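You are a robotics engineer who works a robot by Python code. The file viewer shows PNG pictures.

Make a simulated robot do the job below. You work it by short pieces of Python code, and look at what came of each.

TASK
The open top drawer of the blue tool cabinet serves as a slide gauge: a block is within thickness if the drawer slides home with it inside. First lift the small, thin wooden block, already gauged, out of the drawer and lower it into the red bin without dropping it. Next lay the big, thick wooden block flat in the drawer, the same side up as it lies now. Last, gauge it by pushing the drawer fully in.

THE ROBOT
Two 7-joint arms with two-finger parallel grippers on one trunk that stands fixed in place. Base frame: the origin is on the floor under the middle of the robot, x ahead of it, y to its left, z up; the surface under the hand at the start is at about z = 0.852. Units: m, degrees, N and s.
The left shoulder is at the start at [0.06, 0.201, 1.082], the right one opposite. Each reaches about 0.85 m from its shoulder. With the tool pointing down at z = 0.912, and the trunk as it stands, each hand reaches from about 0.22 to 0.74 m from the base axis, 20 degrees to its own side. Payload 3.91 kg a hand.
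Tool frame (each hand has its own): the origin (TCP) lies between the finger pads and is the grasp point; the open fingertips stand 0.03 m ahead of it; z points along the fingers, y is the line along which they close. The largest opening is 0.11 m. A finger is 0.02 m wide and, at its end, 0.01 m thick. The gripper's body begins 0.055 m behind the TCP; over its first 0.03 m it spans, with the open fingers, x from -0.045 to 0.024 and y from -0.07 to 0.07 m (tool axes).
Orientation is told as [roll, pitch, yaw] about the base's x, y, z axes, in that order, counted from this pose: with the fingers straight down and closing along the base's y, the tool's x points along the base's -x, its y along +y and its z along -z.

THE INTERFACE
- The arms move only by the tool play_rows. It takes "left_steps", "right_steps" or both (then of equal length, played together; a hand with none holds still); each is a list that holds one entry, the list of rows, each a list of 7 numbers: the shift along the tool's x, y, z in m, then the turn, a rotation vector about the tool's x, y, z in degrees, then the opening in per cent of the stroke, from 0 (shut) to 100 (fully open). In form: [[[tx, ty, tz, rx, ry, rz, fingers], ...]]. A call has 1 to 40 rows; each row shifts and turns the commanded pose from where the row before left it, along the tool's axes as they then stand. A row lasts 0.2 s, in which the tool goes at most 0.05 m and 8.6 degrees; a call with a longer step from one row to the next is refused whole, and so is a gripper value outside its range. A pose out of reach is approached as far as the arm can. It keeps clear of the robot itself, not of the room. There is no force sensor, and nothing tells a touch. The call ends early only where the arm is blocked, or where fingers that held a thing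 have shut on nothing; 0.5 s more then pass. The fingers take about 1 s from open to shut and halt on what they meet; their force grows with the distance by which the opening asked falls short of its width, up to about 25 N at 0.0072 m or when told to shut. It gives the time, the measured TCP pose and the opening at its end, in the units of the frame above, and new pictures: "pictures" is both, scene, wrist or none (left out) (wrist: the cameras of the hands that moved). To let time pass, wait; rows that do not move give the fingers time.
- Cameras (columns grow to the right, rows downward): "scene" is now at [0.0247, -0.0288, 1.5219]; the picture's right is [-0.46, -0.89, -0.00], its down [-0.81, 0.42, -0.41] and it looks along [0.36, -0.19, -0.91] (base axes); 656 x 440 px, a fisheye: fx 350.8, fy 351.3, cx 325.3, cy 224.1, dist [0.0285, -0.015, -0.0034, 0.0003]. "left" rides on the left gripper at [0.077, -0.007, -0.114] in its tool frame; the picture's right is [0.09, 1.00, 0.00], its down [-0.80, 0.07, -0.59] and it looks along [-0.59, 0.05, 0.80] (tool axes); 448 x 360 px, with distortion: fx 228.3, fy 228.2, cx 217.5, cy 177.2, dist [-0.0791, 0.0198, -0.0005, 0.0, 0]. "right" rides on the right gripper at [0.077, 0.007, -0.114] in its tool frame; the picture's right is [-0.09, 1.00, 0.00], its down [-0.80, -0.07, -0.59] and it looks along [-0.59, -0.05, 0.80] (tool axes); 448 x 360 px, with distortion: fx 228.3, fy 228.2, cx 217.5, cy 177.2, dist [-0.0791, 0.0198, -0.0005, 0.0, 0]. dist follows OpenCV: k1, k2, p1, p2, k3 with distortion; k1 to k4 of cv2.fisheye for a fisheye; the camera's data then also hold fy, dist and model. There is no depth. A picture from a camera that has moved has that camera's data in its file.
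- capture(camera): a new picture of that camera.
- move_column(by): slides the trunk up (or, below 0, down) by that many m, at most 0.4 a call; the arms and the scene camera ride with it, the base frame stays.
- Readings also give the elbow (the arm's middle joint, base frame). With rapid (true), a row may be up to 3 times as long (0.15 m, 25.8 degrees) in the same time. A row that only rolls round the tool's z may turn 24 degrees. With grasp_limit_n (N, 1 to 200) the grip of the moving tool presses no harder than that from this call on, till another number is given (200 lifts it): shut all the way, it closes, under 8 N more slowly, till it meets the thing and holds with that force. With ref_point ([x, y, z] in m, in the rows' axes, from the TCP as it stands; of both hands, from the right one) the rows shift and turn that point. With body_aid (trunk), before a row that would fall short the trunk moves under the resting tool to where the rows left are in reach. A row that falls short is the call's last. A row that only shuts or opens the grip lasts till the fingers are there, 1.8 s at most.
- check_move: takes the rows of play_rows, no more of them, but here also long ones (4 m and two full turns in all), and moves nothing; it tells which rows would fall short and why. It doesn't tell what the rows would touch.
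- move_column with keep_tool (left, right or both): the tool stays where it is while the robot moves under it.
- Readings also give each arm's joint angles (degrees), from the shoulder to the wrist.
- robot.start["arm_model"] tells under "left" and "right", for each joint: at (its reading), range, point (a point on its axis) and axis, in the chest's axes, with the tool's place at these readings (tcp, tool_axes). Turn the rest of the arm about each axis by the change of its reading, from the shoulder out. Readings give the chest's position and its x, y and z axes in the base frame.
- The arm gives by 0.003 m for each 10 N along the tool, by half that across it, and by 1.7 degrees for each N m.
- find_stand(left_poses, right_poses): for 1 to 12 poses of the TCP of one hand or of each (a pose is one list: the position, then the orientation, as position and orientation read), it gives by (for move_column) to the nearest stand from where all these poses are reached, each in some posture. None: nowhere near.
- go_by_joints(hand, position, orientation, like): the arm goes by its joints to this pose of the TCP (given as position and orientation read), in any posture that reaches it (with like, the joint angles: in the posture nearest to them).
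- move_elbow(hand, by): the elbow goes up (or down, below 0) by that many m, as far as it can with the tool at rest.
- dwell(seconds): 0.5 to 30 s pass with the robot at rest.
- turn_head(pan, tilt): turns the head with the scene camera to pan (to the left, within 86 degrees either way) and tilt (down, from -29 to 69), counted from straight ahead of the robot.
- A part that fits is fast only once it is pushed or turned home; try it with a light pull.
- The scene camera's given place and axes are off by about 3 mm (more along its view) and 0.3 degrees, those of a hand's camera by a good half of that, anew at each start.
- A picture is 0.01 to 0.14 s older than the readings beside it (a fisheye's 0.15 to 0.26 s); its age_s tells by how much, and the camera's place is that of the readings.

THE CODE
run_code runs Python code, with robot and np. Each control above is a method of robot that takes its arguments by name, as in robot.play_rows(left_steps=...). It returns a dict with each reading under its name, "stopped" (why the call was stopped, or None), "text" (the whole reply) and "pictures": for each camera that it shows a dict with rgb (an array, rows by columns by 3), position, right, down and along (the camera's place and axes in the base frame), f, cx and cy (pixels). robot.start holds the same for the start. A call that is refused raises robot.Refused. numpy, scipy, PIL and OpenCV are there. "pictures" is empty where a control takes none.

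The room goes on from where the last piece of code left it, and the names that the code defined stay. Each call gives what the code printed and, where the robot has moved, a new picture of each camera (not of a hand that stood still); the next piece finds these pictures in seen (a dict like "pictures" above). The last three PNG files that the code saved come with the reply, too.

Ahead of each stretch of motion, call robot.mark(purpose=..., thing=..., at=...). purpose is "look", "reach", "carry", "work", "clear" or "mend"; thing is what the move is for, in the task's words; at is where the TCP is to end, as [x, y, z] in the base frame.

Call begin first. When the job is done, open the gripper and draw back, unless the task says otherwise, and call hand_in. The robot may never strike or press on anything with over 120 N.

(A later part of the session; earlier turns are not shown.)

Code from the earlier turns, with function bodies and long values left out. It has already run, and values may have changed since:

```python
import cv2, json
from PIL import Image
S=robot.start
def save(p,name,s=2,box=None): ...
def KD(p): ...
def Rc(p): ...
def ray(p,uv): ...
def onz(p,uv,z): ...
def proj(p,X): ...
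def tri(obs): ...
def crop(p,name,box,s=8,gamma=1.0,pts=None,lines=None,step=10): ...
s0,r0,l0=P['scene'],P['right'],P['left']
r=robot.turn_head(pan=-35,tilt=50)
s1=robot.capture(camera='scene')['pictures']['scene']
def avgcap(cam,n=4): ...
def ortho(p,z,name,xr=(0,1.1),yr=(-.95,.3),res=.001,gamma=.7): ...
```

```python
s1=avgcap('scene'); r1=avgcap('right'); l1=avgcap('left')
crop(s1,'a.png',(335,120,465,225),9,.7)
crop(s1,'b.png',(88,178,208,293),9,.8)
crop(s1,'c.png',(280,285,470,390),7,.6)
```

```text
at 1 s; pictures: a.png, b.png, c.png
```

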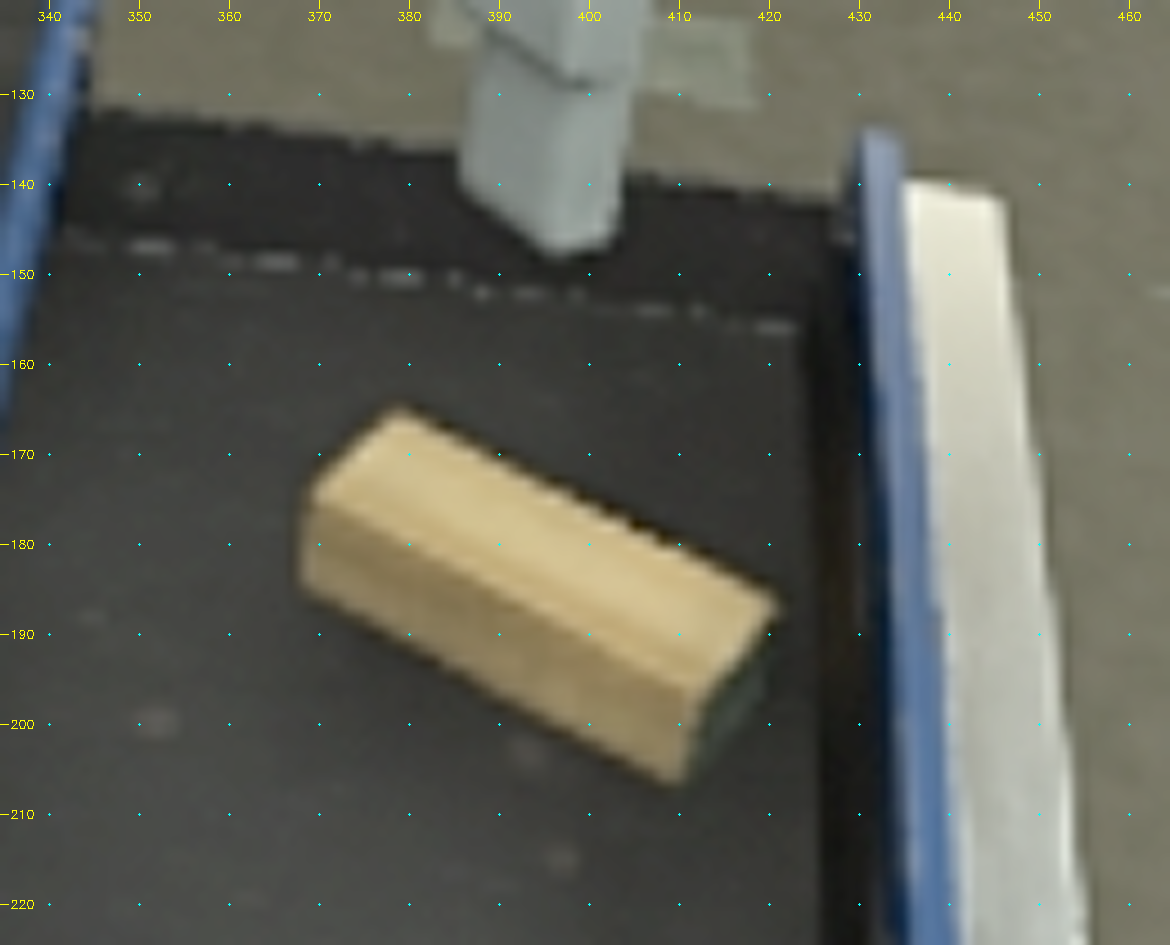

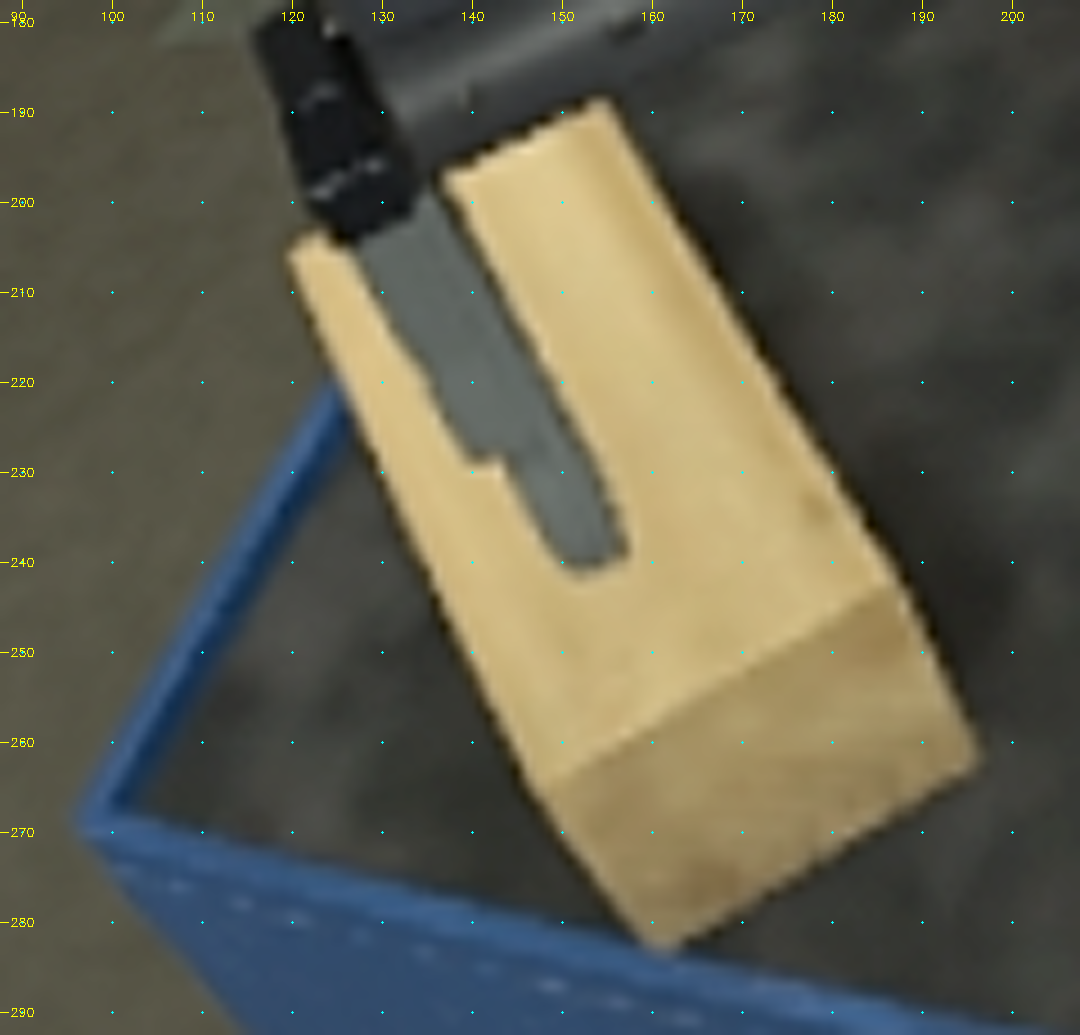

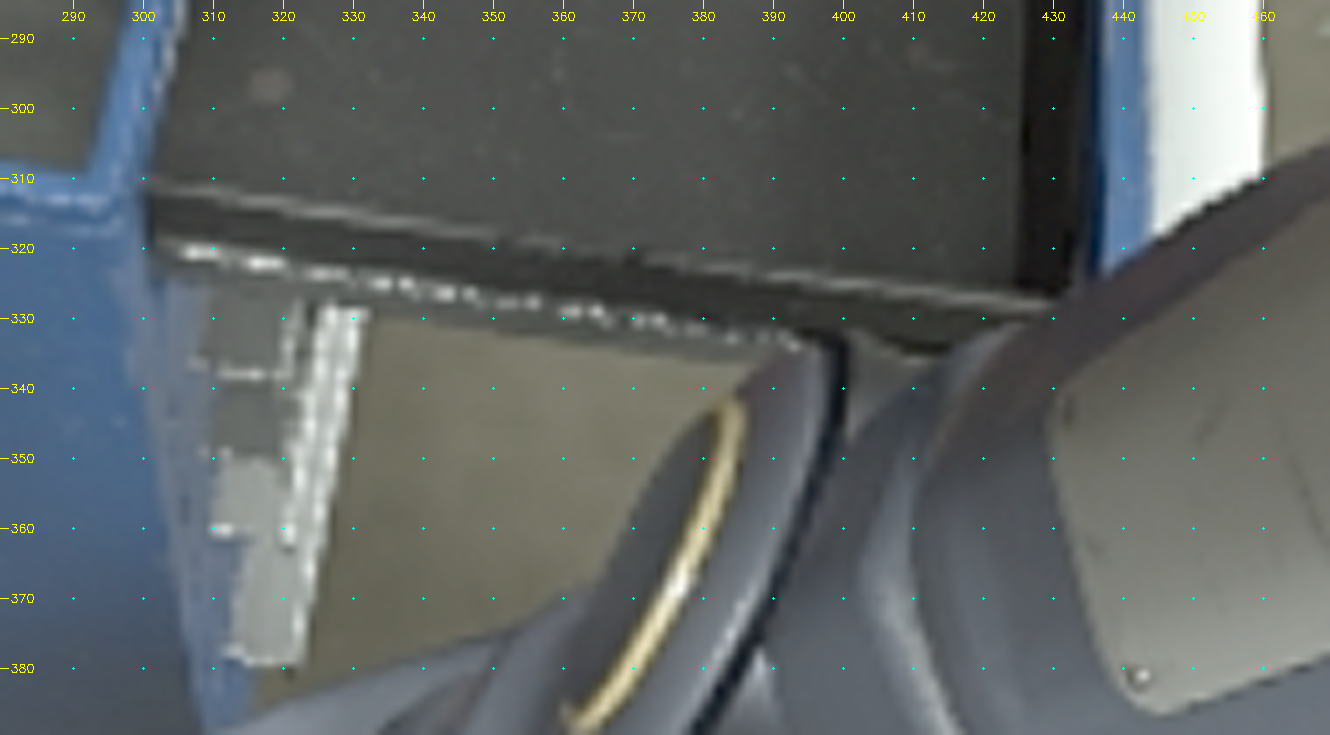

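```python
from scipy.optimize import least_squares
from scipy.spatial.transform import Rotation as Rot
def adj(p,e):
    q=dict(p); R=Rc(p); q['position']=np.array(p['position'])+R@e[:3]
    R2=R@Rot.from_rotvec(e[3:]).as_matrix(); q['right'],q['down'],q['along']=R2.T; return q
def boxpt(b,sx,sy,top):
    x,y,yaw,L,W,z0,H=b; c,s=np.cos(np.radians(yaw)),np.sin(np.radians(yaw))
    return np.array([x+c*sx*L/2-s*sy*W/2,y+s*sx*L/2+c*sy*W/2,z0+H*top])
def boxlines(b):
    c=[(-1,-1),(1,-1),(1,1),(-1,1)];o=[]
    for i in range(4):
        o+=[(boxpt(b,*c[i],t),boxpt(b,*c[(i+1)%4],t)) for t in (0,1)]+[(boxpt(b,*c[i],0),boxpt(b,*c[i],1))]
    return o
PIC={'s0':(s0,'s'),'s1':(s1,'s'),'r0':(r0,'r'),'l0':(l0,'l')}
OBS=[
('big',(-1,-1,1),{'s0':(218.3,123),'l0':(221.5,160.2),'r0':(363.8,171.5),'s1':(187.3,242.2)}),
('big',(-1,1,1),{'s0':(176.3,145),'l0':(277,160.3),'r0':(403.3,166.5),'s1':(146.5,265.5)}),
('big',(-1,-1,0),{'s0':(226.5,145),'l0':(221.5,141),'r0':(349.8,155.8),'s1':(197.3,262.3)}),
('big',(-1,1,0),{'s0':(188,165.5),'l0':(268,141.3),'r0':(385.5,151),'s1':(160,284.5)}),
('big',(1,-1,1),{'s0':(187.2,68.5),'s1':(154.7,188)}),
('big',(1,1,1),{'s0':(150.7,86.8),'s1':(119,205)}),
('small',(-1,1,1),{'s0':(451,105.5),'r0':(132.5,132.3),'s1':(412.7,196.5)}),
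('small',(-1,-1,1),{'s0':(461.2,97.3),'r0':(116.8,138.6),'s1':(421.5,186.3)}),
('small',(1,-1,1),{'s0':(420,69),'r0':(144.3,178),'s1':(378.7,164.5)}),
('small',(1,1,1),{'s0':(409,77),'r0':(158.7,172.3),'s1':(368.7,174)}),
('small',(-1,1,0),{'s0':(447,116),'r0':(136.8,126),'s1':(410.3,207.3)}),
('small',(1,1,0),{'s0':(407,88),'r0':(161.7,164.7),'s1':(367.6,185),'l0':(12.5,125.5)}),
('bin',(-1,1,1),{'s0':(306,44),'s1':(266,155.8)}),
('bin',(-1,1,0),{'s0':(307,74.5),'s1':(270,184.7)}),
('bin',(-1,-1,1),{'s0':(376.5,19),'s1':(331.7,122.5),'l0':(-0.5,207)}),
('bin',(-1,-1,0),{'s0':(373,48.5),'s1':(330.7,151)}),
('bin',(1,-1,1),{'s1':(272.5,86.7)}),
('bin',(1,1,1),{'s1':(213,112.3)}),
('pcab',None,{'s0':(322,202),'l0':(162,5),'r0':(323.5,69.3),'s1':(296.5,313)}),
('pfront',None,{'s0':(478.5,47.8),'r0':(73,186.2),'s1':(432.3,134)}),
('phandle',None,{'s0':(491.3,57),'r0':(62.3,173.4),'s1':(446.2,141.3)}),
('ps1',None,{'s0':(388.7,99.7),'r0':(184,157),'l0':(39.7,119.7),'s1':(352,199.7)}),
('ps2',None,{'s0':(433,121.5),'r0':(154,124),'s1':(397,215)}),
('ps3',None,{'s0':(344.3,191.5),'r0':(267,85.5),'s1':(318,296.7)}),
]
INIT={'big':[.6,0,5,.2,.09,.957,.07],'small':[.5,-.6,15,.145,.05,.85,.04],'bin':[.75,-.37,5,.25,.2,.957,.09],
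'pcab':[.29,-.16,.966],'pfront':[.56,-.82,.92],'phandle':[.51,-.82,.92],'ps1':[.53,-.48,.85],'ps2':[.42,-.55,.85],'ps3':[.34,-.24,.85],
's':[0]*6,'r':[0]*6,'l':[0]*6}
def fit(extra=None,verbose=True):
    keys=list(INIT); x0=np.concatenate([INIT[k] for k in keys]).astype(float)
    def un(x):
        d={};i=0
        for k in keys: d[k]=x[i:i+len(INIT[k])]; i+=len(INIT[k])
        return d
    def res(x,show=False):
        d=un(x); o=[]; cams={k:adj(p,d[c]) for k,(p,c) in PIC.items()}
        for n,c,ob in OBS:
            X=d[n] if c is None else boxpt(d[n],*c)
            for k,uv in ob.items():
                e=proj(cams[k],X)[0]-uv; o+=list(e/.5)
                if show and np.abs(e).max()>1: print(n,c,k,e)
        o+=list(d['s'][:3]/[.003,.003,.005])+list(d['s'][3:]/np.radians(.3))
        for c in 'rl': o+=list(d[c][:3]/.0018)+list(d[c][3:]/np.radians(.2))
        o+=[(d['big'][5]-d['bin'][5])/.0005]+[(d[k][2]-d['small'][5])/.0005 for k in('ps1','ps2','ps3')]
        if extra: o+=extra(d)
        return np.array(o)
    r=least_squares(res,x0,loss='soft_l1',f_scale=2,x_scale='jac'); d=un(r.x); sd=un(np.sqrt(np.diag(np.linalg.pinv(r.jac.T@r.jac))))
    res(r.x,True)
    if verbose:
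        for k in keys: print(k,d[k],'+-',sd[k])
    print(r.cost); return d
F=fit()
```

```text
big (-1, -1, 1) l0 [ 1.4812 -0.0905]
big (-1, 1, 1) l0 [-1.2171  0.4312]
big (1, -1, 1) s1 [-1.1725 -1.4264]
small (1, 1, 0) l0 [1.1509 0.352 ]
pcab None s0 [-1.1079  0.064 ]
big [0.6009 0.0063 4.1961 0.2032 0.0923 0.9485 0.0711] +- [0.0034 0.0023 0.2203 0.002  0.0008 0.0035 0.0009]
small [ 0.4961 -0.6084 16.6879  0.1406  0.0512  0.8409  0.0419] +- [0.0036 0.0036 0.3578 0.0012 0.0011 0.005  0.0011]
bin [ 0.7546 -0.3732  6.0186  0.2619  0.1997  0.9484  0.0921] +- [0.0045 0.0026 0.2531 0.0027 0.0016 0.0035 0.0011]
pcab [ 0.2879 -0.1561  0.9575] +- [0.0018 0.0017 0.0033]
pfront [ 0.5535 -0.816   0.9257] +- [0.0082 0.0108 0.0098]
phandle [ 0.5053 -0.8258  0.9259] +- [0.0074 0.011  0.0098]
ps1 [ 0.5354 -0.4889  0.8409] +- [0.0038 0.003  0.005 ]
ps2 [ 0.4213 -0.5543  0.8409] +- [0.0031 0.0033 0.005 ]
ps3 [ 0.3435 -0.2431  0.8408] +- [0.0025 0.0019 0.005 ]
s [-0.0046  0.0042 -0.0015 -0.0019  0.0074  0.0022] +- [0.0023 0.0021 0.0012 0.0026 0.0025 0.0015]
r [-0.001  -0.0002  0.0001  0.0002 -0.0003  0.0005] +- [0.0017 0.0015 0.0014 0.0027 0.0027 0.0019]
l [-0.0004  0.0002 -0.0009 -0.0022  0.0059  0.0038] +- [0.0015 0.0015 0.0016 0.0031 0.0035 0.0022]
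41.150866253418485
at 1 s; pictures: none, as the robot has not moved
```

```python
from scipy.spatial.transform import Slerp
from scipy.ndimage import gaussian_filter1d
R0=np.diag([-1.,1,-1])
def RM(o): return Rot.from_euler('xyz',o,degrees=True).as_matrix()@R0
def EU(R): return Rot.from_matrix(R@R0).as_euler('xyz',degrees=True)
last=r
def cur(h): return np.array(last[h+'_position'],float),np.array(last[h+'_orientation'],float)
def torows(p0,o0,poses):
    rows=[];p=np.array(p0,float);R=RM(o0)
    for q,o,g in poses:
        R2=RM(o); rows.append([float(v) for v in list(R.T@(np.array(q)-p))+list(Rot.from_matrix(R.T@R2).as_rotvec(degrees=True))+[min(100,max(0,g))]]); p=np.array(q,float);R=R2
    return rows
def path(wps,v=.035,w=6.,n=None,blend=.02,ramp=.25):
    # wps: (pos, euler, grip); corners rounded, speed eased at both ends
    A=np.array([list(p)+list(o)+[g] for p,o,g in wps],float)
    seg=[max(np.linalg.norm(A[i+1,:3]-A[i,:3]),np.degrees(Rot.from_matrix(RM(A[i,3:6]).T@RM(A[i+1,3:6])).magnitude())*v/w,1e-4) for i in range(len(A)-1)]
    s=np.r_[0,np.cumsum(seg)]; ss=np.linspace(0,s[-1],1000)
    B=np.stack([np.interp(ss,s,A[:,j]) for j in range(7)],1)
    if blend and len(A)>2:
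        E=np.r_[2*B[0]-B[:0:-1],B,2*B[-1]-B[-2::-1]]; B=gaussian_filter1d(E,blend/s[-1]*1000,axis=0)[999:1999]
    if n is None: n=max(2,int(np.ceil(s[-1]/v/(1-ramp))))
    t=np.linspace(0,1,2001); vel=np.minimum(1,np.minimum(t,1-t)/ramp); u=np.cumsum(vel);u/=u[-1]
    uu=np.interp(np.arange(1,n+1)/n,t,u)*s[-1]
    C=np.stack([np.interp(uu,ss,B[:,j]) for j in range(7)],1)
    return [(c[:3],c[3:6],c[6]) for c in C]
def show(r):
    print({k:r[k] for k in r if k not in('text','pictures','chest axes')})
def chk(h,poses):
    rr=robot.check_move(**{h+'_steps':[torows(*cur(h),poses)]}); print(rr['text'])
for pitch in (-12,-16,-20):
    print(pitch)
    chk('right',[([.48,-.613,.98],[0,pitch,16.7],80),([.49,-.61,.882],[0,pitch,16.7],80),([.49,-.61,1.1],[0,pitch,16.7],80),([.712,-.376,1.11],[0,pitch,6],80),([.712,-.376,.99],[0,pitch,6],80),([.68,-.376,1.11],[0,pitch,6],80)])
chk('left',[([.33,.32,1.22],[0,0,30],100)])
```

```text
-12
right hand would fall short: row 4, 5 (row 4: joint 4 at its end (1 is at the shoulder); short by 0.058 m and 2.0 degrees; another posture of the arm reaches the last pose; with body_aid the robot looks for a place from which the rows are in reach)
-16
right hand would fall short: row 4 (row 4: joint 4 at its end (1 is at the shoulder); short by 0.029 m and 1.0 degrees; another posture of the arm reaches the last pose; with body_aid the robot looks for a place from which the rows are in reach)
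-20
every row is in reach
every row is in reach
at 1 s; pictures: scene
```

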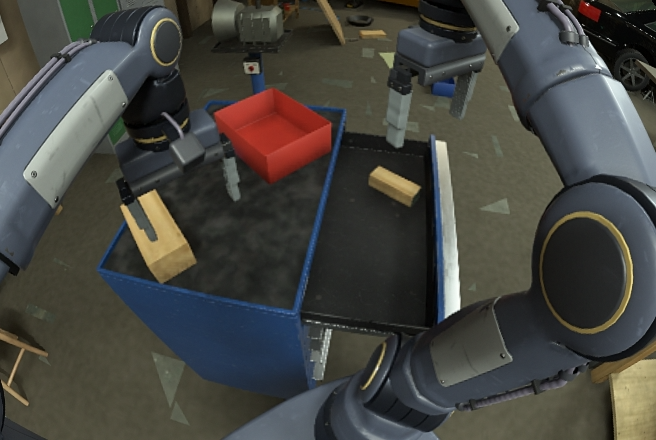

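```python
AM=S['arm_model']
def fk(h,q,chest=None):
    m=AM[h]; T=np.eye(4); pts=[]
    for i in range(7):
        a=np.array(m['axis'][i]);a=a/np.linalg.norm(a);p=np.array(m['point'][i])
        pts.append(T[:3,:3]@p+T[:3,3])
        R=Rot.from_rotvec(a*np.radians(q[i]-m['at'][i])).as_matrix(); M=np.eye(4);M[:3,:3]=R;M[:3,3]=p-R@p; T=T@M
    c=np.array(last['chest position'] if chest is None else chest)
    return T[:3,:3]@np.array(m['tcp'])+T[:3,3]+c,T[:3,:3]@np.array(m['tool_axes']).T,np.array(pts)+c
q=list(AM['right']['at'])
for j4 in (2,10,20,30,40,50,60):
    q[3]=j4; p,R,pts=fk('right',q); print(j4,np.linalg.norm(pts[5]-pts[1]))
def wd(p,o,cz=1.082,sy=-1):
    w=np.array(p)-.205*RM(o)[:,2]; return round(float(np.linalg.norm(w-[.06,.201*sy,cz])),3)
for cz in (1.082,1.14):
  for pitch in (-12,-16,-20,-25):
    print(cz,pitch,wd([.49,-.61,.882],[0,pitch,16.7],cz),wd([.715,-.376,1.11],[0,pitch,6],cz),wd([.715,-.376,.99],[0,pitch,6],cz),wd([.6,.006,1.0],[0,pitch,4],cz),wd([.6,.006,1.09],[0,0,4],cz))
```

```text
2 0.6500119396954308
10 0.6476437275783717
20 0.6402564570529187
30 0.62800478370406
40 0.610982450327293
50 0.5893197708553998
60 0.5631827162512156
1.082 -12 0.574 0.678 0.648 0.551 0.616
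1.082 -16 0.568 0.665 0.634 0.537 0.616
1.082 -20 0.562 0.652 0.621 0.523 0.616
1.082 -25 0.556 0.635 0.605 0.507 0.616
1.14 -12 0.576 0.661 0.64 0.541 0.599
1.14 -16 0.571 0.647 0.627 0.528 0.599
1.14 -20 0.566 0.634 0.614 0.514 0.599
1.14 -25 0.56 0.618 0.599 0.498 0.599
at 1 s; pictures: none, as the robot has not moved
```

```python
def camboxlines(p,hx=.021,hy=.021,z0=-.025,z1=0.0):
    R=Rc(p);o=np.array(p['position']);c=[(-1,-1),(1,-1),(1,1),(-1,1)];L=[]
    f=lambda a,z:o+R@[a[0]*hx,a[1]*hy,z]
    for i in range(4): L+=[(f(c[i],z),f(c[(i+1)%4],z)) for z in(z0,z1)]+[(f(c[i],z0),f(c[i],z1))]
    return L
crop(adj(s1,F['s']),'a.png',(105,90,255,215),7,.7,lines=camboxlines(l1),pts=[l1['position']])
crop(adj(s1,F['s']),'b.png',(90,70,480,350),3,.7,lines=boxlines(F['big'])+boxlines(F['small'])+boxlines(F['bin']),step=50)
```

```text
at 1 s; pictures: a.png, b.png
```

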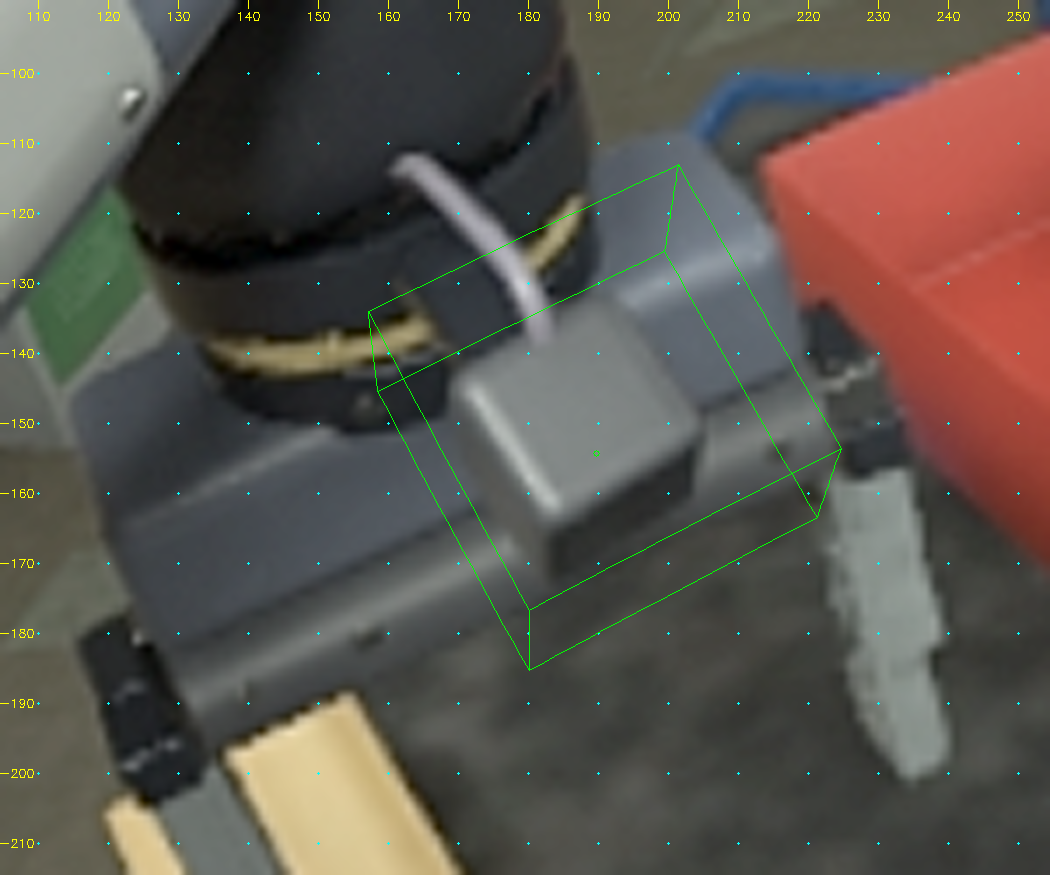

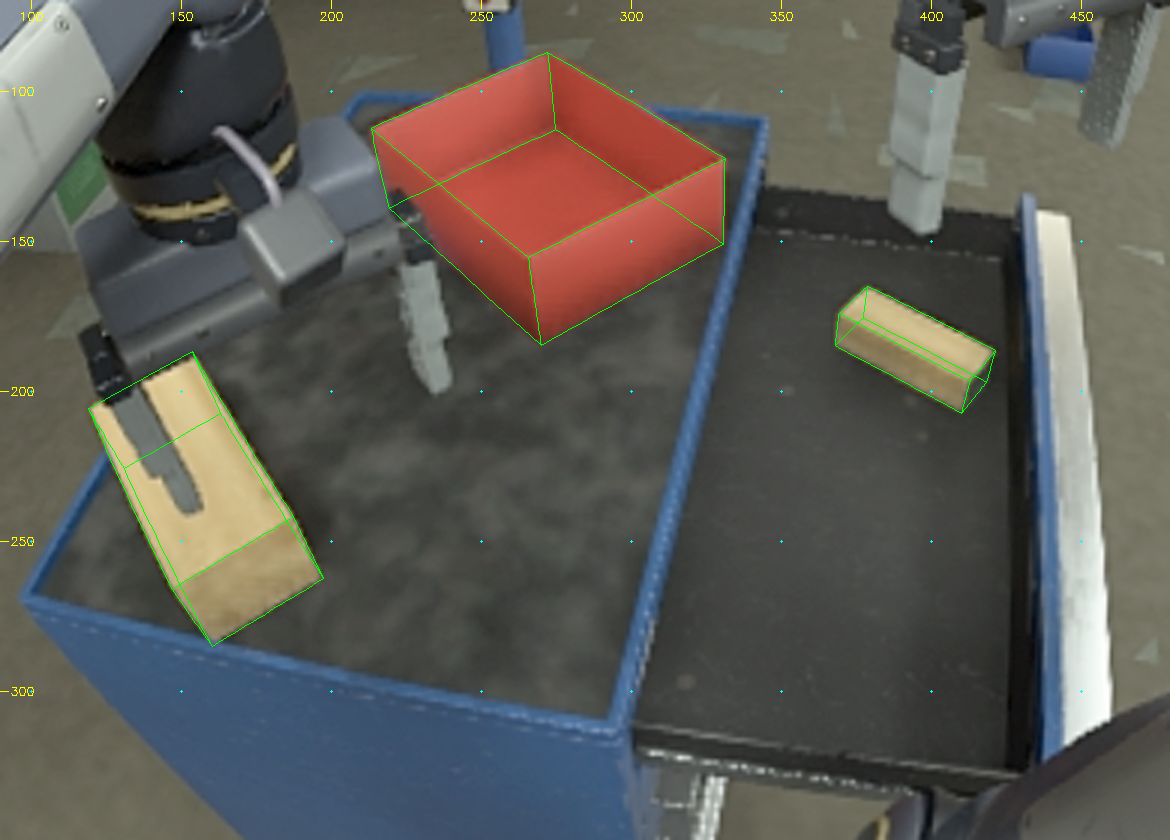

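```python
def play(right=None,left=None,start=None,check=True,**kw):
    global last
    a={}
    if right is not None: a['right_steps']=[torows(*(start or cur('right')),right)]
    if left is not None: a['left_steps']=[torows(*cur('left'),left)]
    for k,v in a.items():
        v=np.array(v[0]); print(k,len(v),'max step',np.linalg.norm(v[:,:3],axis=1).max().round(4),np.linalg.norm(v[:,3:6],axis=1).max().round(2))
    if check:
        t=robot.check_move(**a)['text']
        if 'every row is in reach' not in t: print('NOT PLAYED',t); return None
    last=robot.play_rows(**a,**kw); show(last); return last
pre=[.478,-.6135,.975]
pr=path([(*cur('right'),100),([.46,-.61,1.05],[0,-20,16.7],80),(pre,[0,-20,16.7],80)],v=.042)
pl=path([(*cur('left'),100),([.42,.30,1.24],[0,0,0],100)],n=len(pr))
robot.mark(purpose="reach",thing="small, thin wooden block",at=pre)
play(right=pr,left=pl)
s2=avgcap('scene'); r2=avgcap('right'); l2=avgcap('left')
crop(adj(r2,F['r']),'a.png',(0,0,448,240),3,.7,lines=boxlines(F['small']),step=20)
```

```text
right_steps 16 max step 0.0414 2.56
left_steps 16 max step 0.0312 0.02
{'stopped': None, 't': 5.5, 'left_position': [0.4198, 0.3015, 1.24], 'left_orientation': [-0.4, -0.3, -0.1], 'left_grip_width': 0.1101, 'left_joint angles': [-21.7, 8.5, -20.5, 74.3, -16.9, 97.6, -0.8], 'left_elbow': [0.1083, 0.2989, 1.4028], 'right_position': [0.4782, -0.6145, 0.9743], 'right_orientation': [-0.2, -19.6, 16.6], 'right_grip_width': 0.0886, 'right_joint angles': [59.9, 38.7, 25.1, 60.4, -14.5, 60.2, -58.5], 'right_elbow': [0.1641, -0.462, 1.2676], "left joints allow a turn about the tool's z of": [170.0, -180.0], "right joints allow a turn about the tool's z of": [250.0, -130.0], 'trunk travel left (down, up)': [-0.526, 0.064], 'chest position': [0.0015, -0.0008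, 1.0818], 'head pan, tilt': [-35.0, 50.0]}
at 5 s; pictures: scene, right, left, a.png
```

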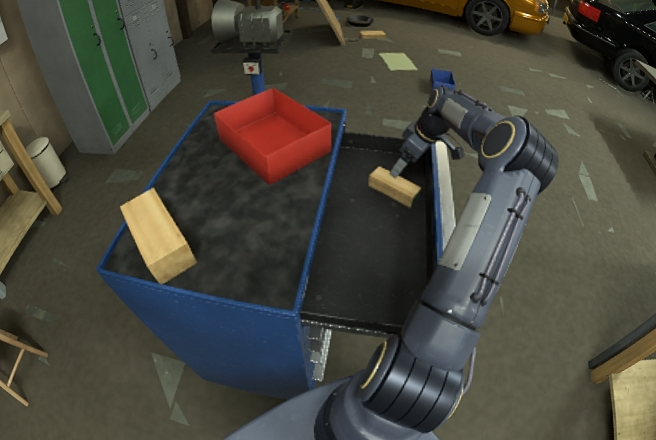

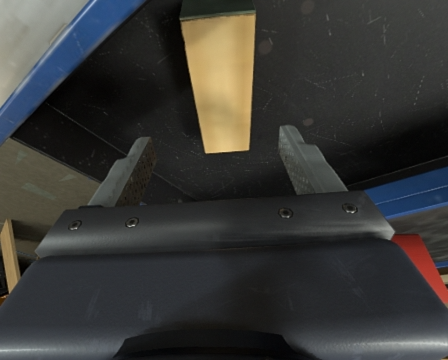

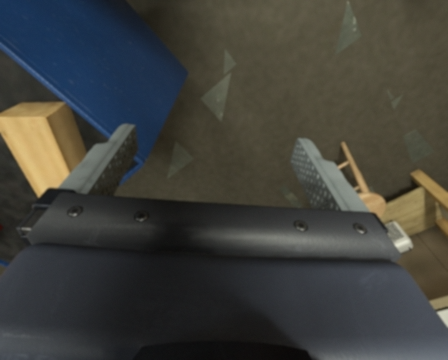

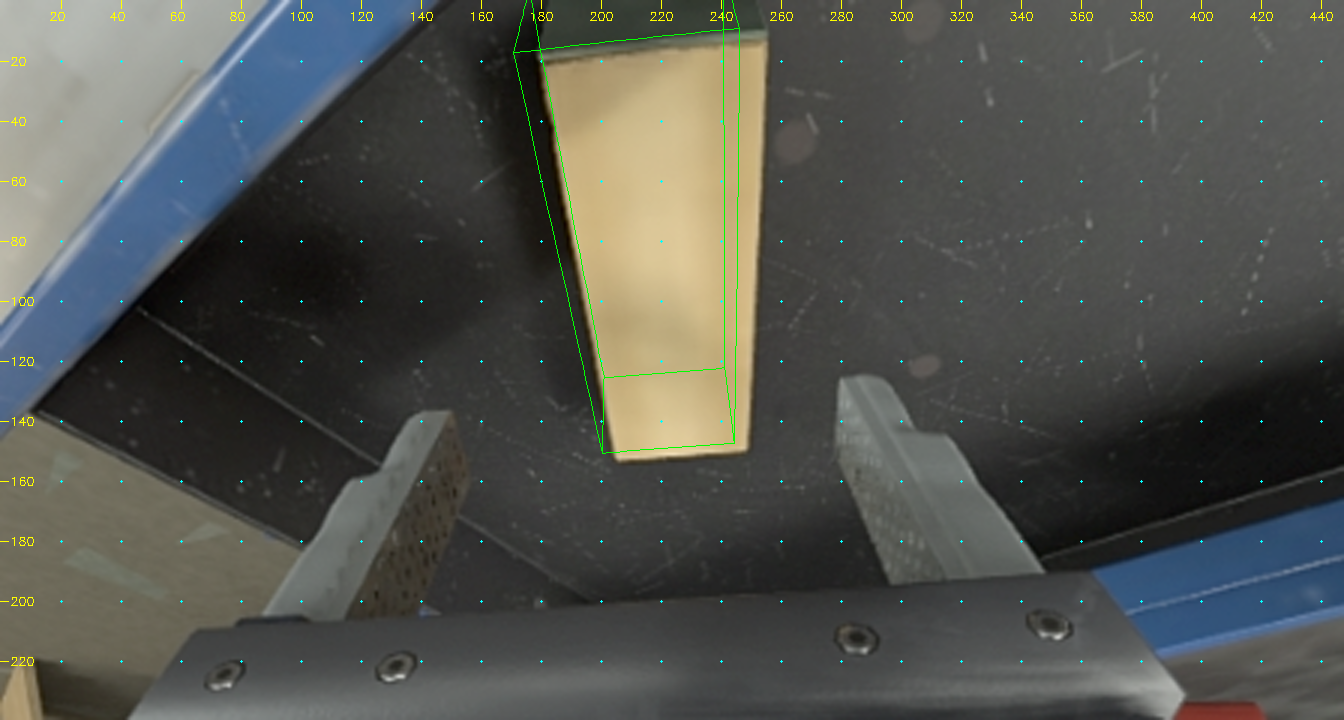

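```python
crop(r2,'a.png',(165,0,325,165),7,.7)
crop(adj(l2,F['l']),'b.png',(0,85,160,215),7,.7,lines=boxlines(F['big']))
crop(r2,'c.png',(320,130,448,300),7,.6)
```

```text
at 5 s; pictures: a.png, b.png, c.png
```

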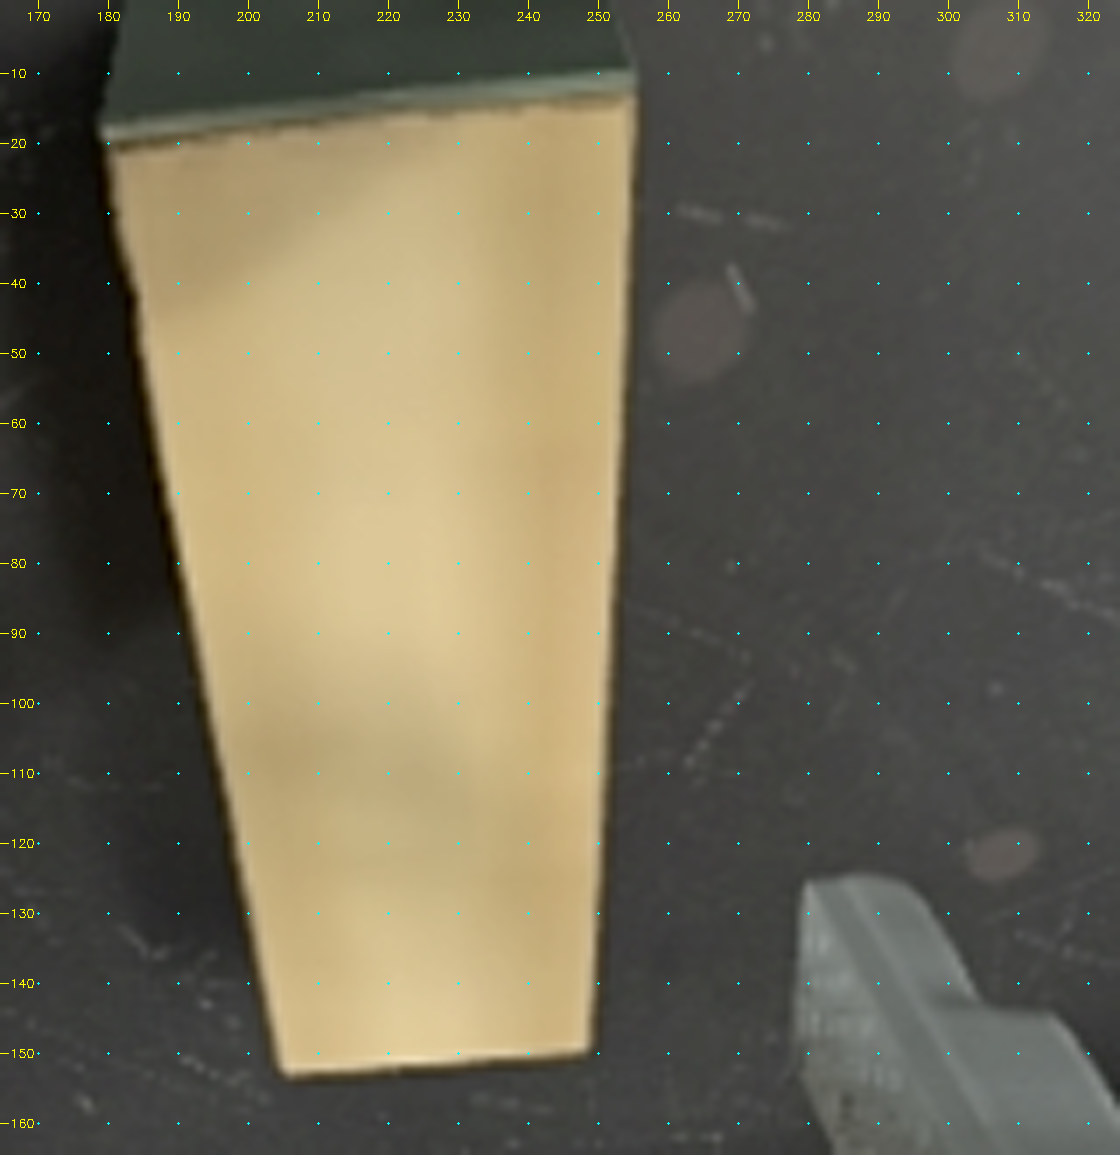

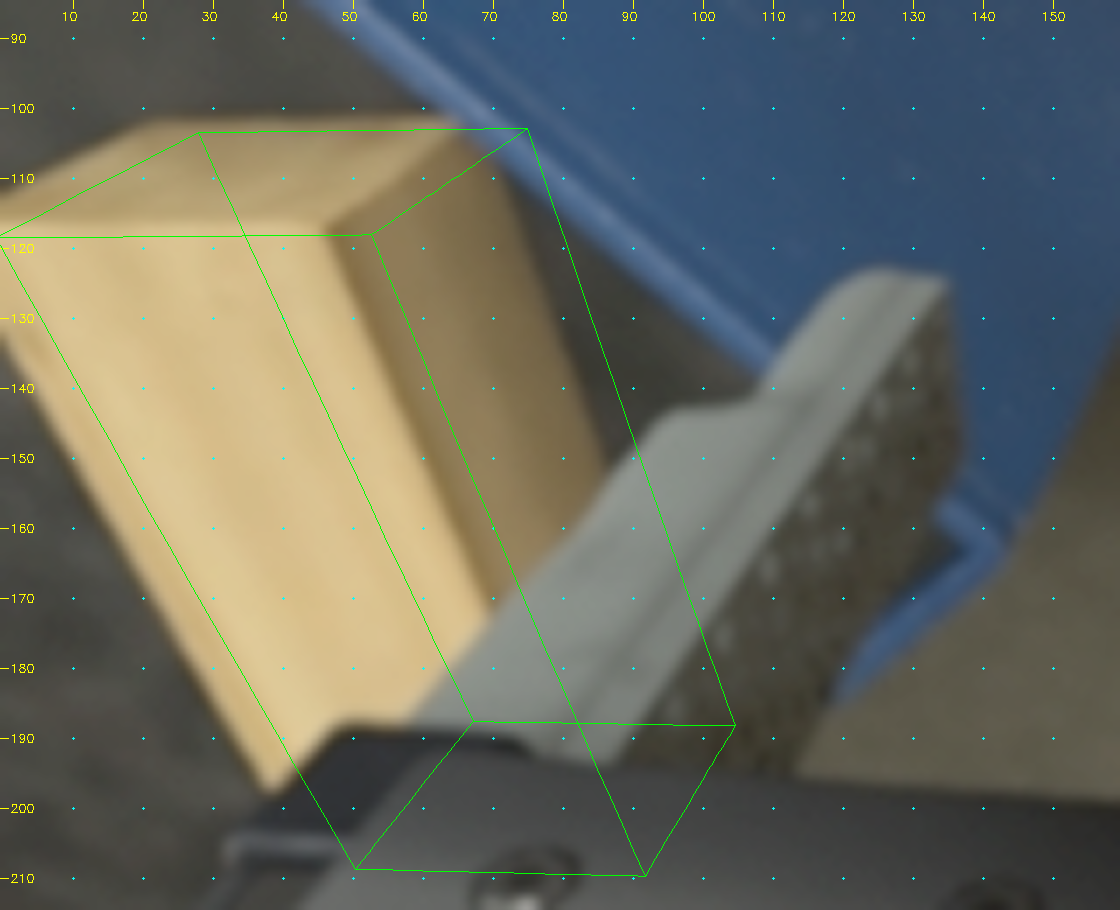

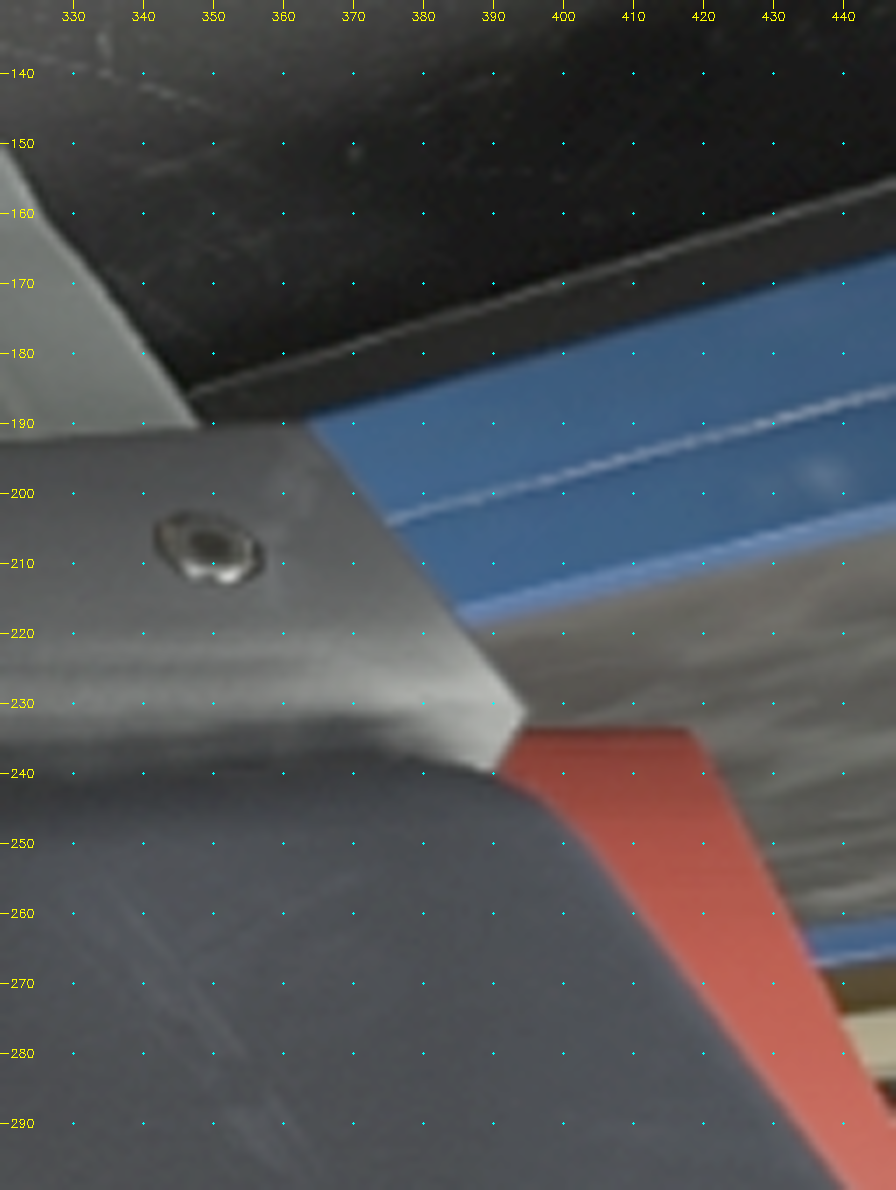

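```python
def add(n,c,k,uv):
    for o in OBS:
        if o[0]==n and o[1]==c: o[2][k]=uv; return
    OBS.append((n,c,{k:uv}))
PIC['r2']=(r2,'r');PIC['l2']=(l2,'l')
add('small',(-1,-1,1),'r2',(179.7,20.8));add('small',(-1,1,1),'r2',(255.3,13));add('small',(1,-1,1),'r2',(204.6,153.4));add('small',(1,1,1),'r2',(249,150))
add('ps1',None,'r2',(307.7,121.6));add('ps2',None,'r2',(307,6))
add('bin',(-1,1,0),'r2',(418.5,233.5))
add('big',(-1,1,1),'l2',(46,116.5));add('big',(-1,-1,0),'l2',(20.5,101.5));add('big',(-1,1,0),'l2',(68,101.3))
INIT['ps4']=[.44,-.58,.85]
for k,uv in {'r2':(264.7,47),'r0':(149.7,137),'s1':(393.3,202.7),'s0':(431,109)}.items(): add('ps4',None,k,uv)
def fit(extra=None,verbose=True):
    I=dict(INIT)
    for k in PIC: I['e_'+k]=[0]*6
    keys=list(I); x0=np.concatenate([I[k] for k in keys]).astype(float)
    def un(x):
        d={};i=0
        for k in keys: d[k]=x[i:i+len(I[k])]; i+=len(I[k])
        return d
    def res(x,show=False):
        d=un(x); o=[]
        Xs=[d[n] if c is None else boxpt(d[n],*c) for n,c,ob in OBS]
        for k,(p,c) in PIC.items():
            idx=[i for i,ob in enumerate(OBS) if k in ob[2]]
            e=proj(adj(p,d[c]+d['e_'+k]),[Xs[i] for i in idx])-np.array([OBS[i][2][k] for i in idx]); o+=list(e.ravel()/.5)
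            if show:
                for i,ee in zip(idx,e):
                    if np.abs(ee).max()>1.2: print(OBS[i][:2],k,ee)
            o+=list(d['e_'+k][:3]/.0005)+list(d['e_'+k][3:]/np.radians(.08))
        o+=list(d['s'][:3]/[.003,.003,.005])+list(d['s'][3:]/np.radians(.3))
        for c in 'rl': o+=list(d[c][:3]/[.0018,.0018,.003])+list(d[c][3:]/np.radians(.2))
        o+=[(d['big'][5]-d['bin'][5])/.0005]+[(d[k][2]-d['small'][5])/.0005 for k in d if k.startswith('ps')]
        if extra: o+=extra(d)
        return np.array(o)
    r=least_squares(res,x0,loss='soft_l1',f_scale=2,x_scale='jac',max_nfev=40); d=un(r.x); sd=un(np.sqrt(np.diag(np.linalg.pinv(r.jac.T@r.jac))))
    res(r.x,True)
    if verbose:
        for k in keys: print(k,d[k],*(('+-',sd[k]) if not k.startswith('e_') else ()))
    print(r.cost); return d
F=fit()
```

```text
('big', (1, -1, 1)) s1 [-0.9729 -1.5022]
('big', (-1, -1, 1)) l0 [ 1.2243 -0.2087]
('big', (-1, 1, 1)) l0 [-1.2019  0.3858]
big [0.5921 0.0027 4.2193 0.1988 0.0905 0.96   0.0689] +- [0.0021 0.0018 0.218  0.0017 0.0005 0.0018 0.0007]
small [ 0.4932 -0.6015 16.6588  0.1378  0.05    0.8504  0.0408] +- [0.0018 0.0017 0.2108 0.0007 0.0005 0.002  0.0007]
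bin [ 0.7434 -0.3682  6.0481  0.2565  0.195   0.9598  0.0892] +- [0.0023 0.0019 0.2743 0.0024 0.0012 0.0018 0.001 ]
pcab [ 0.287  -0.1566  0.9664] +- [0.0018 0.0016 0.0025]
pfront [ 0.5498 -0.8058  0.9337] +- [0.0059 0.0079 0.0073]
phandle [ 0.5028 -0.816   0.9335] +- [0.0054 0.0081 0.0073]
ps1 [ 0.5314 -0.4837  0.8505] +- [0.0019 0.0018 0.002 ]
ps2 [ 0.4186 -0.5485  0.8504] +- [0.0018 0.0017 0.002 ]
ps3 [ 0.3423 -0.2422  0.8504] +- [0.0018 0.0017 0.0021]
s [-0.0041  0.0014  0.0033 -0.0011  0.0067  0.0014] +- [0.0023 0.0019 0.0022 0.0025 0.0028 0.0023]
r [ 0.0004  0.0007 -0.0005 -0.0003  0.003  -0.0015] +- [0.0016 0.0015 0.002  0.0023 0.0022 0.0022]
l [-0.0016 -0.0007 -0.0023 -0.0033  0.0069  0.002 ] +- [0.0016 0.0015 0.002  0.0031 0.0033 0.0021]
ps4 [ 0.457  -0.57    0.8506] +- [0.0018 0.0017 0.0021]
e_s0 [-0.     -0.0001  0.      0.0009  0.0008  0.0006]
e_s1 [-0.0001  0.0002  0.     -0.001  -0.0003 -0.0005]
e_r0 [-0.     -0.      0.      0.0001  0.0001  0.0004]
e_l0 [-0.0003 -0.0001 -0.0002 -0.0001 -0.0004  0.0002]
e_r2 [ 0.      0.0001 -0.     -0.0001  0.0003 -0.0006]
e_l2 [ 0.0002  0.      0.0002 -0.0004  0.0013  0.0001]
48.95639077450832
at 5 s; pictures: none, as the robot has not moved
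```

```python
sm=F['small'].copy(); ax=np.array([np.cos(np.radians(sm[2])),np.sin(np.radians(sm[2])),0])
g1=np.array([sm[0],sm[1],.889])-.008*ax; o1=[0,-20,16.7]
robot.mark(purpose="reach",thing="small, thin wooden block",at=list(g1))
pr=path([(*cur('right'),80),(g1+[0,0,.04],o1,80),(g1,o1,80)],v=.025,blend=.01)+[(g1,o1,0)]
play(right=pr)
G1=cur('right')
r3=avgcap('right')
crop(adj(r3,F['r']),'a.png',(0,0,448,300),3,.7,lines=boxlines(F['small']),step=20)
```

```text
right_steps 6 max step 0.023 0.22
{'stopped': None, 't': 8.3, 'left_position': [0.42, 0.3014, 1.2399], 'left_orientation': [-0.4, -0.3, -0.1], 'left_grip_width': 0.1101, 'left_joint angles': [-21.7, 8.5, -20.5, 74.3, -16.9, 97.6, -0.8], 'left_elbow': [0.1063, 0.3002, 1.4005], 'right_position': [0.4853, -0.6029, 0.8903], 'right_orientation': [0.1, -20.3, 16.7], 'right_grip_width': 0.0496, 'right_joint angles': [60.0, 45.8, 23.4, 63.9, -15.5, 49.8, -59.2], 'right_elbow': [0.1839, -0.4791, 1.2295], "right joints allow a turn about the tool's z of": [260.0, -130.0], 'trunk travel left (down, up)': [-0.526, 0.064], 'chest position': [0.0015, -0.0008, 1.0818], 'head pan, tilt': [-35.0, 50.0]}
at 8 s; pictures: scene, right, a.png
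```

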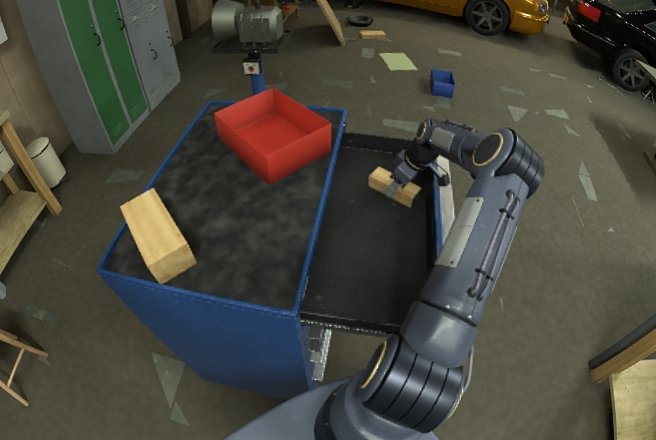

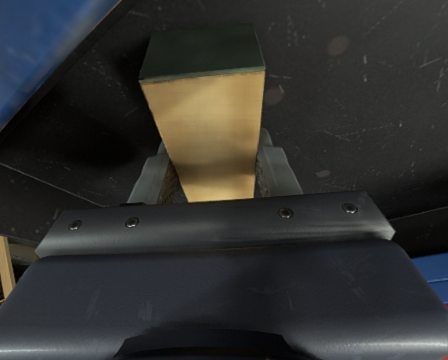

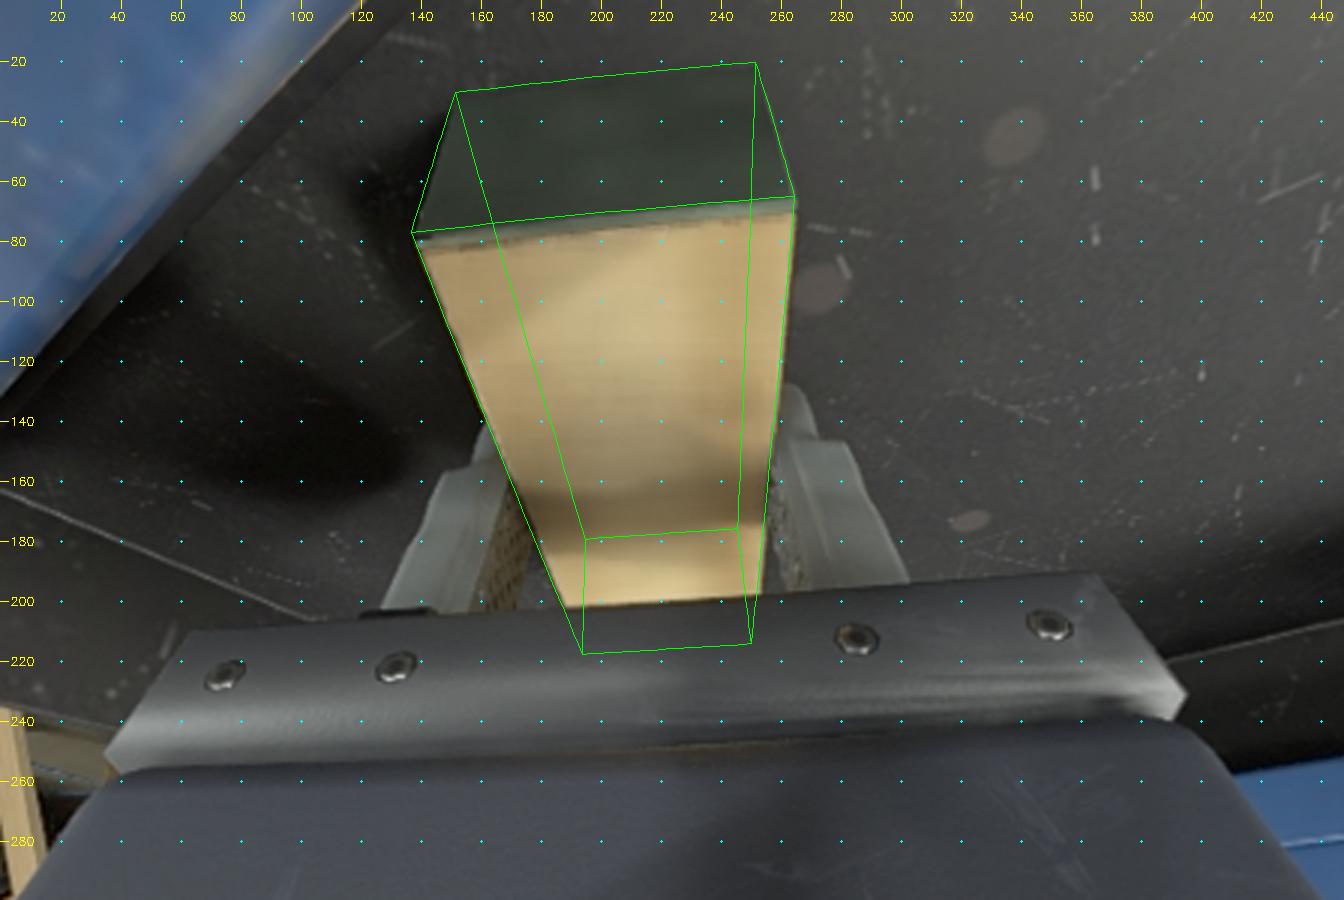

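```python
bn=F['bin'].copy(); axb=np.array([np.cos(np.radians(bn[2])),np.sin(np.radians(bn[2])),0])
pb=np.array([bn[0],bn[1],0])-.041*axb
top=pb+[0,0,1.115]
print(wd(top,[0,-24,6]))
robot.mark(purpose="carry",thing="small, thin wooden block into the red bin",at=list(pb+[0,0,1.002]))
p0,o0=cur('right')
pr=path([(p0,o0,0),(p0+[0,0,.12],o0,0),([.50,-.58,1.135],[0,-21,15],0),([.665,-.41,1.135],[0,-24,7],0),(top,[0,-24,6],0)],v=.036,blend=.025)
for p,o,g in pr: print(p,o,wd(p,o))
play(right=pr)
r4=avgcap('right'); s4=avgcap('scene')
crop(adj(r4,F['r']),'a.png',(0,0,448,300),3,.7,lines=boxlines(F['bin']),step=20)
crop(adj(s4,F['s']),'b.png',(195,45,380,195),6,.8)
```

```text
0.628
[ 0.4853 -0.6029  0.8936] [  0.1 -20.3  16.7] 0.553
[ 0.4853 -0.6029  0.9035] [  0.1 -20.3  16.7] 0.554
[ 0.4853 -0.6029  0.9199] [  0.1 -20.3  16.7] 0.554
[ 0.4853 -0.6029  0.9428] [  0.1    -20.3001  16.6997] 0.556
[ 0.4854 -0.6028  0.9723] [  0.0995 -20.3038  16.6907] 0.56
[ 0.4862 -0.6014  1.0063] [  0.0936 -20.3449  16.591 ] 0.565
[ 0.489  -0.5972  1.0401] [  0.075  -20.4749  16.2753] 0.571
[ 0.4928 -0.5912  1.0737] [  0.0492 -20.6565  15.834 ] 0.578
[ 0.4977 -0.5842  1.1057] [  0.0235 -20.856   15.3448] 0.586
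[ 0.5084 -0.5718  1.1279] [  0.0057 -21.1283  14.6485] 0.592
[ 0.5285 -0.5507  1.1345] [  0.0004 -21.5154  13.6249] 0.592
[ 0.5521 -0.5264  1.135 ] [  0.     -21.9466  12.4756] 0.592
[ 0.576  -0.5017  1.135 ] [  0.     -22.3818  11.3152] 0.593
[ 0.5999 -0.477   1.135 ] [  0.     -22.817   10.1547] 0.597
[ 0.6239 -0.4524  1.135 ] [  0.     -23.2513   8.9953] 0.602
[ 0.6476 -0.428   1.1343] [  0.     -23.6581   7.8747] 0.609
[ 0.6677 -0.4075  1.1306] [  0.     -23.9002   7.0475] 0.615
[ 0.6831 -0.392   1.1247] [  0.     -23.9781   6.5451] 0.621
[ 0.694  -0.3811  1.1195] [  0.     -23.9951   6.2357] 0.624
[ 0.7005 -0.3746  1.1161] [  0.     -23.999    6.0583] 0.627
[ 0.7026 -0.3725  1.115 ] [  0. -24.   6.] 0.628
right_steps 21 max step 0.0344 1.24
{'stopped': None, 't': 13.6, 'left_position': [0.4195, 0.3023, 1.2398], 'left_orientation': [-0.4, -0.3, -0.1], 'left_grip_width': 0.1101, 'left_joint angles': [-21.8, 8.4, -20.4, 74.3, -16.9, 97.6, -0.8], 'left_elbow': [0.1058, 0.2978, 1.4012], 'right_position': [0.7021, -0.3715, 1.1159], 'right_orientation': [0.1, -23.9, 6.2], 'right_grip_width': 0.0496, 'right_joint angles': [14.4, 50.0, 17.9, 31.1, -27.9, 74.4, -14.9], 'right_elbow': [0.3087, -0.3359, 1.2658], "right joints allow a turn about the tool's z of": [190.0, -160.0], 'trunk travel left (down, up)': [-0.526, 0.064], 'chest position': [0.0019, -0.0016, 1.0819], 'head pan, tilt': [-35.0, 50.0]}
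at 14 s; pictures: scene, right, a.png, b.png
```

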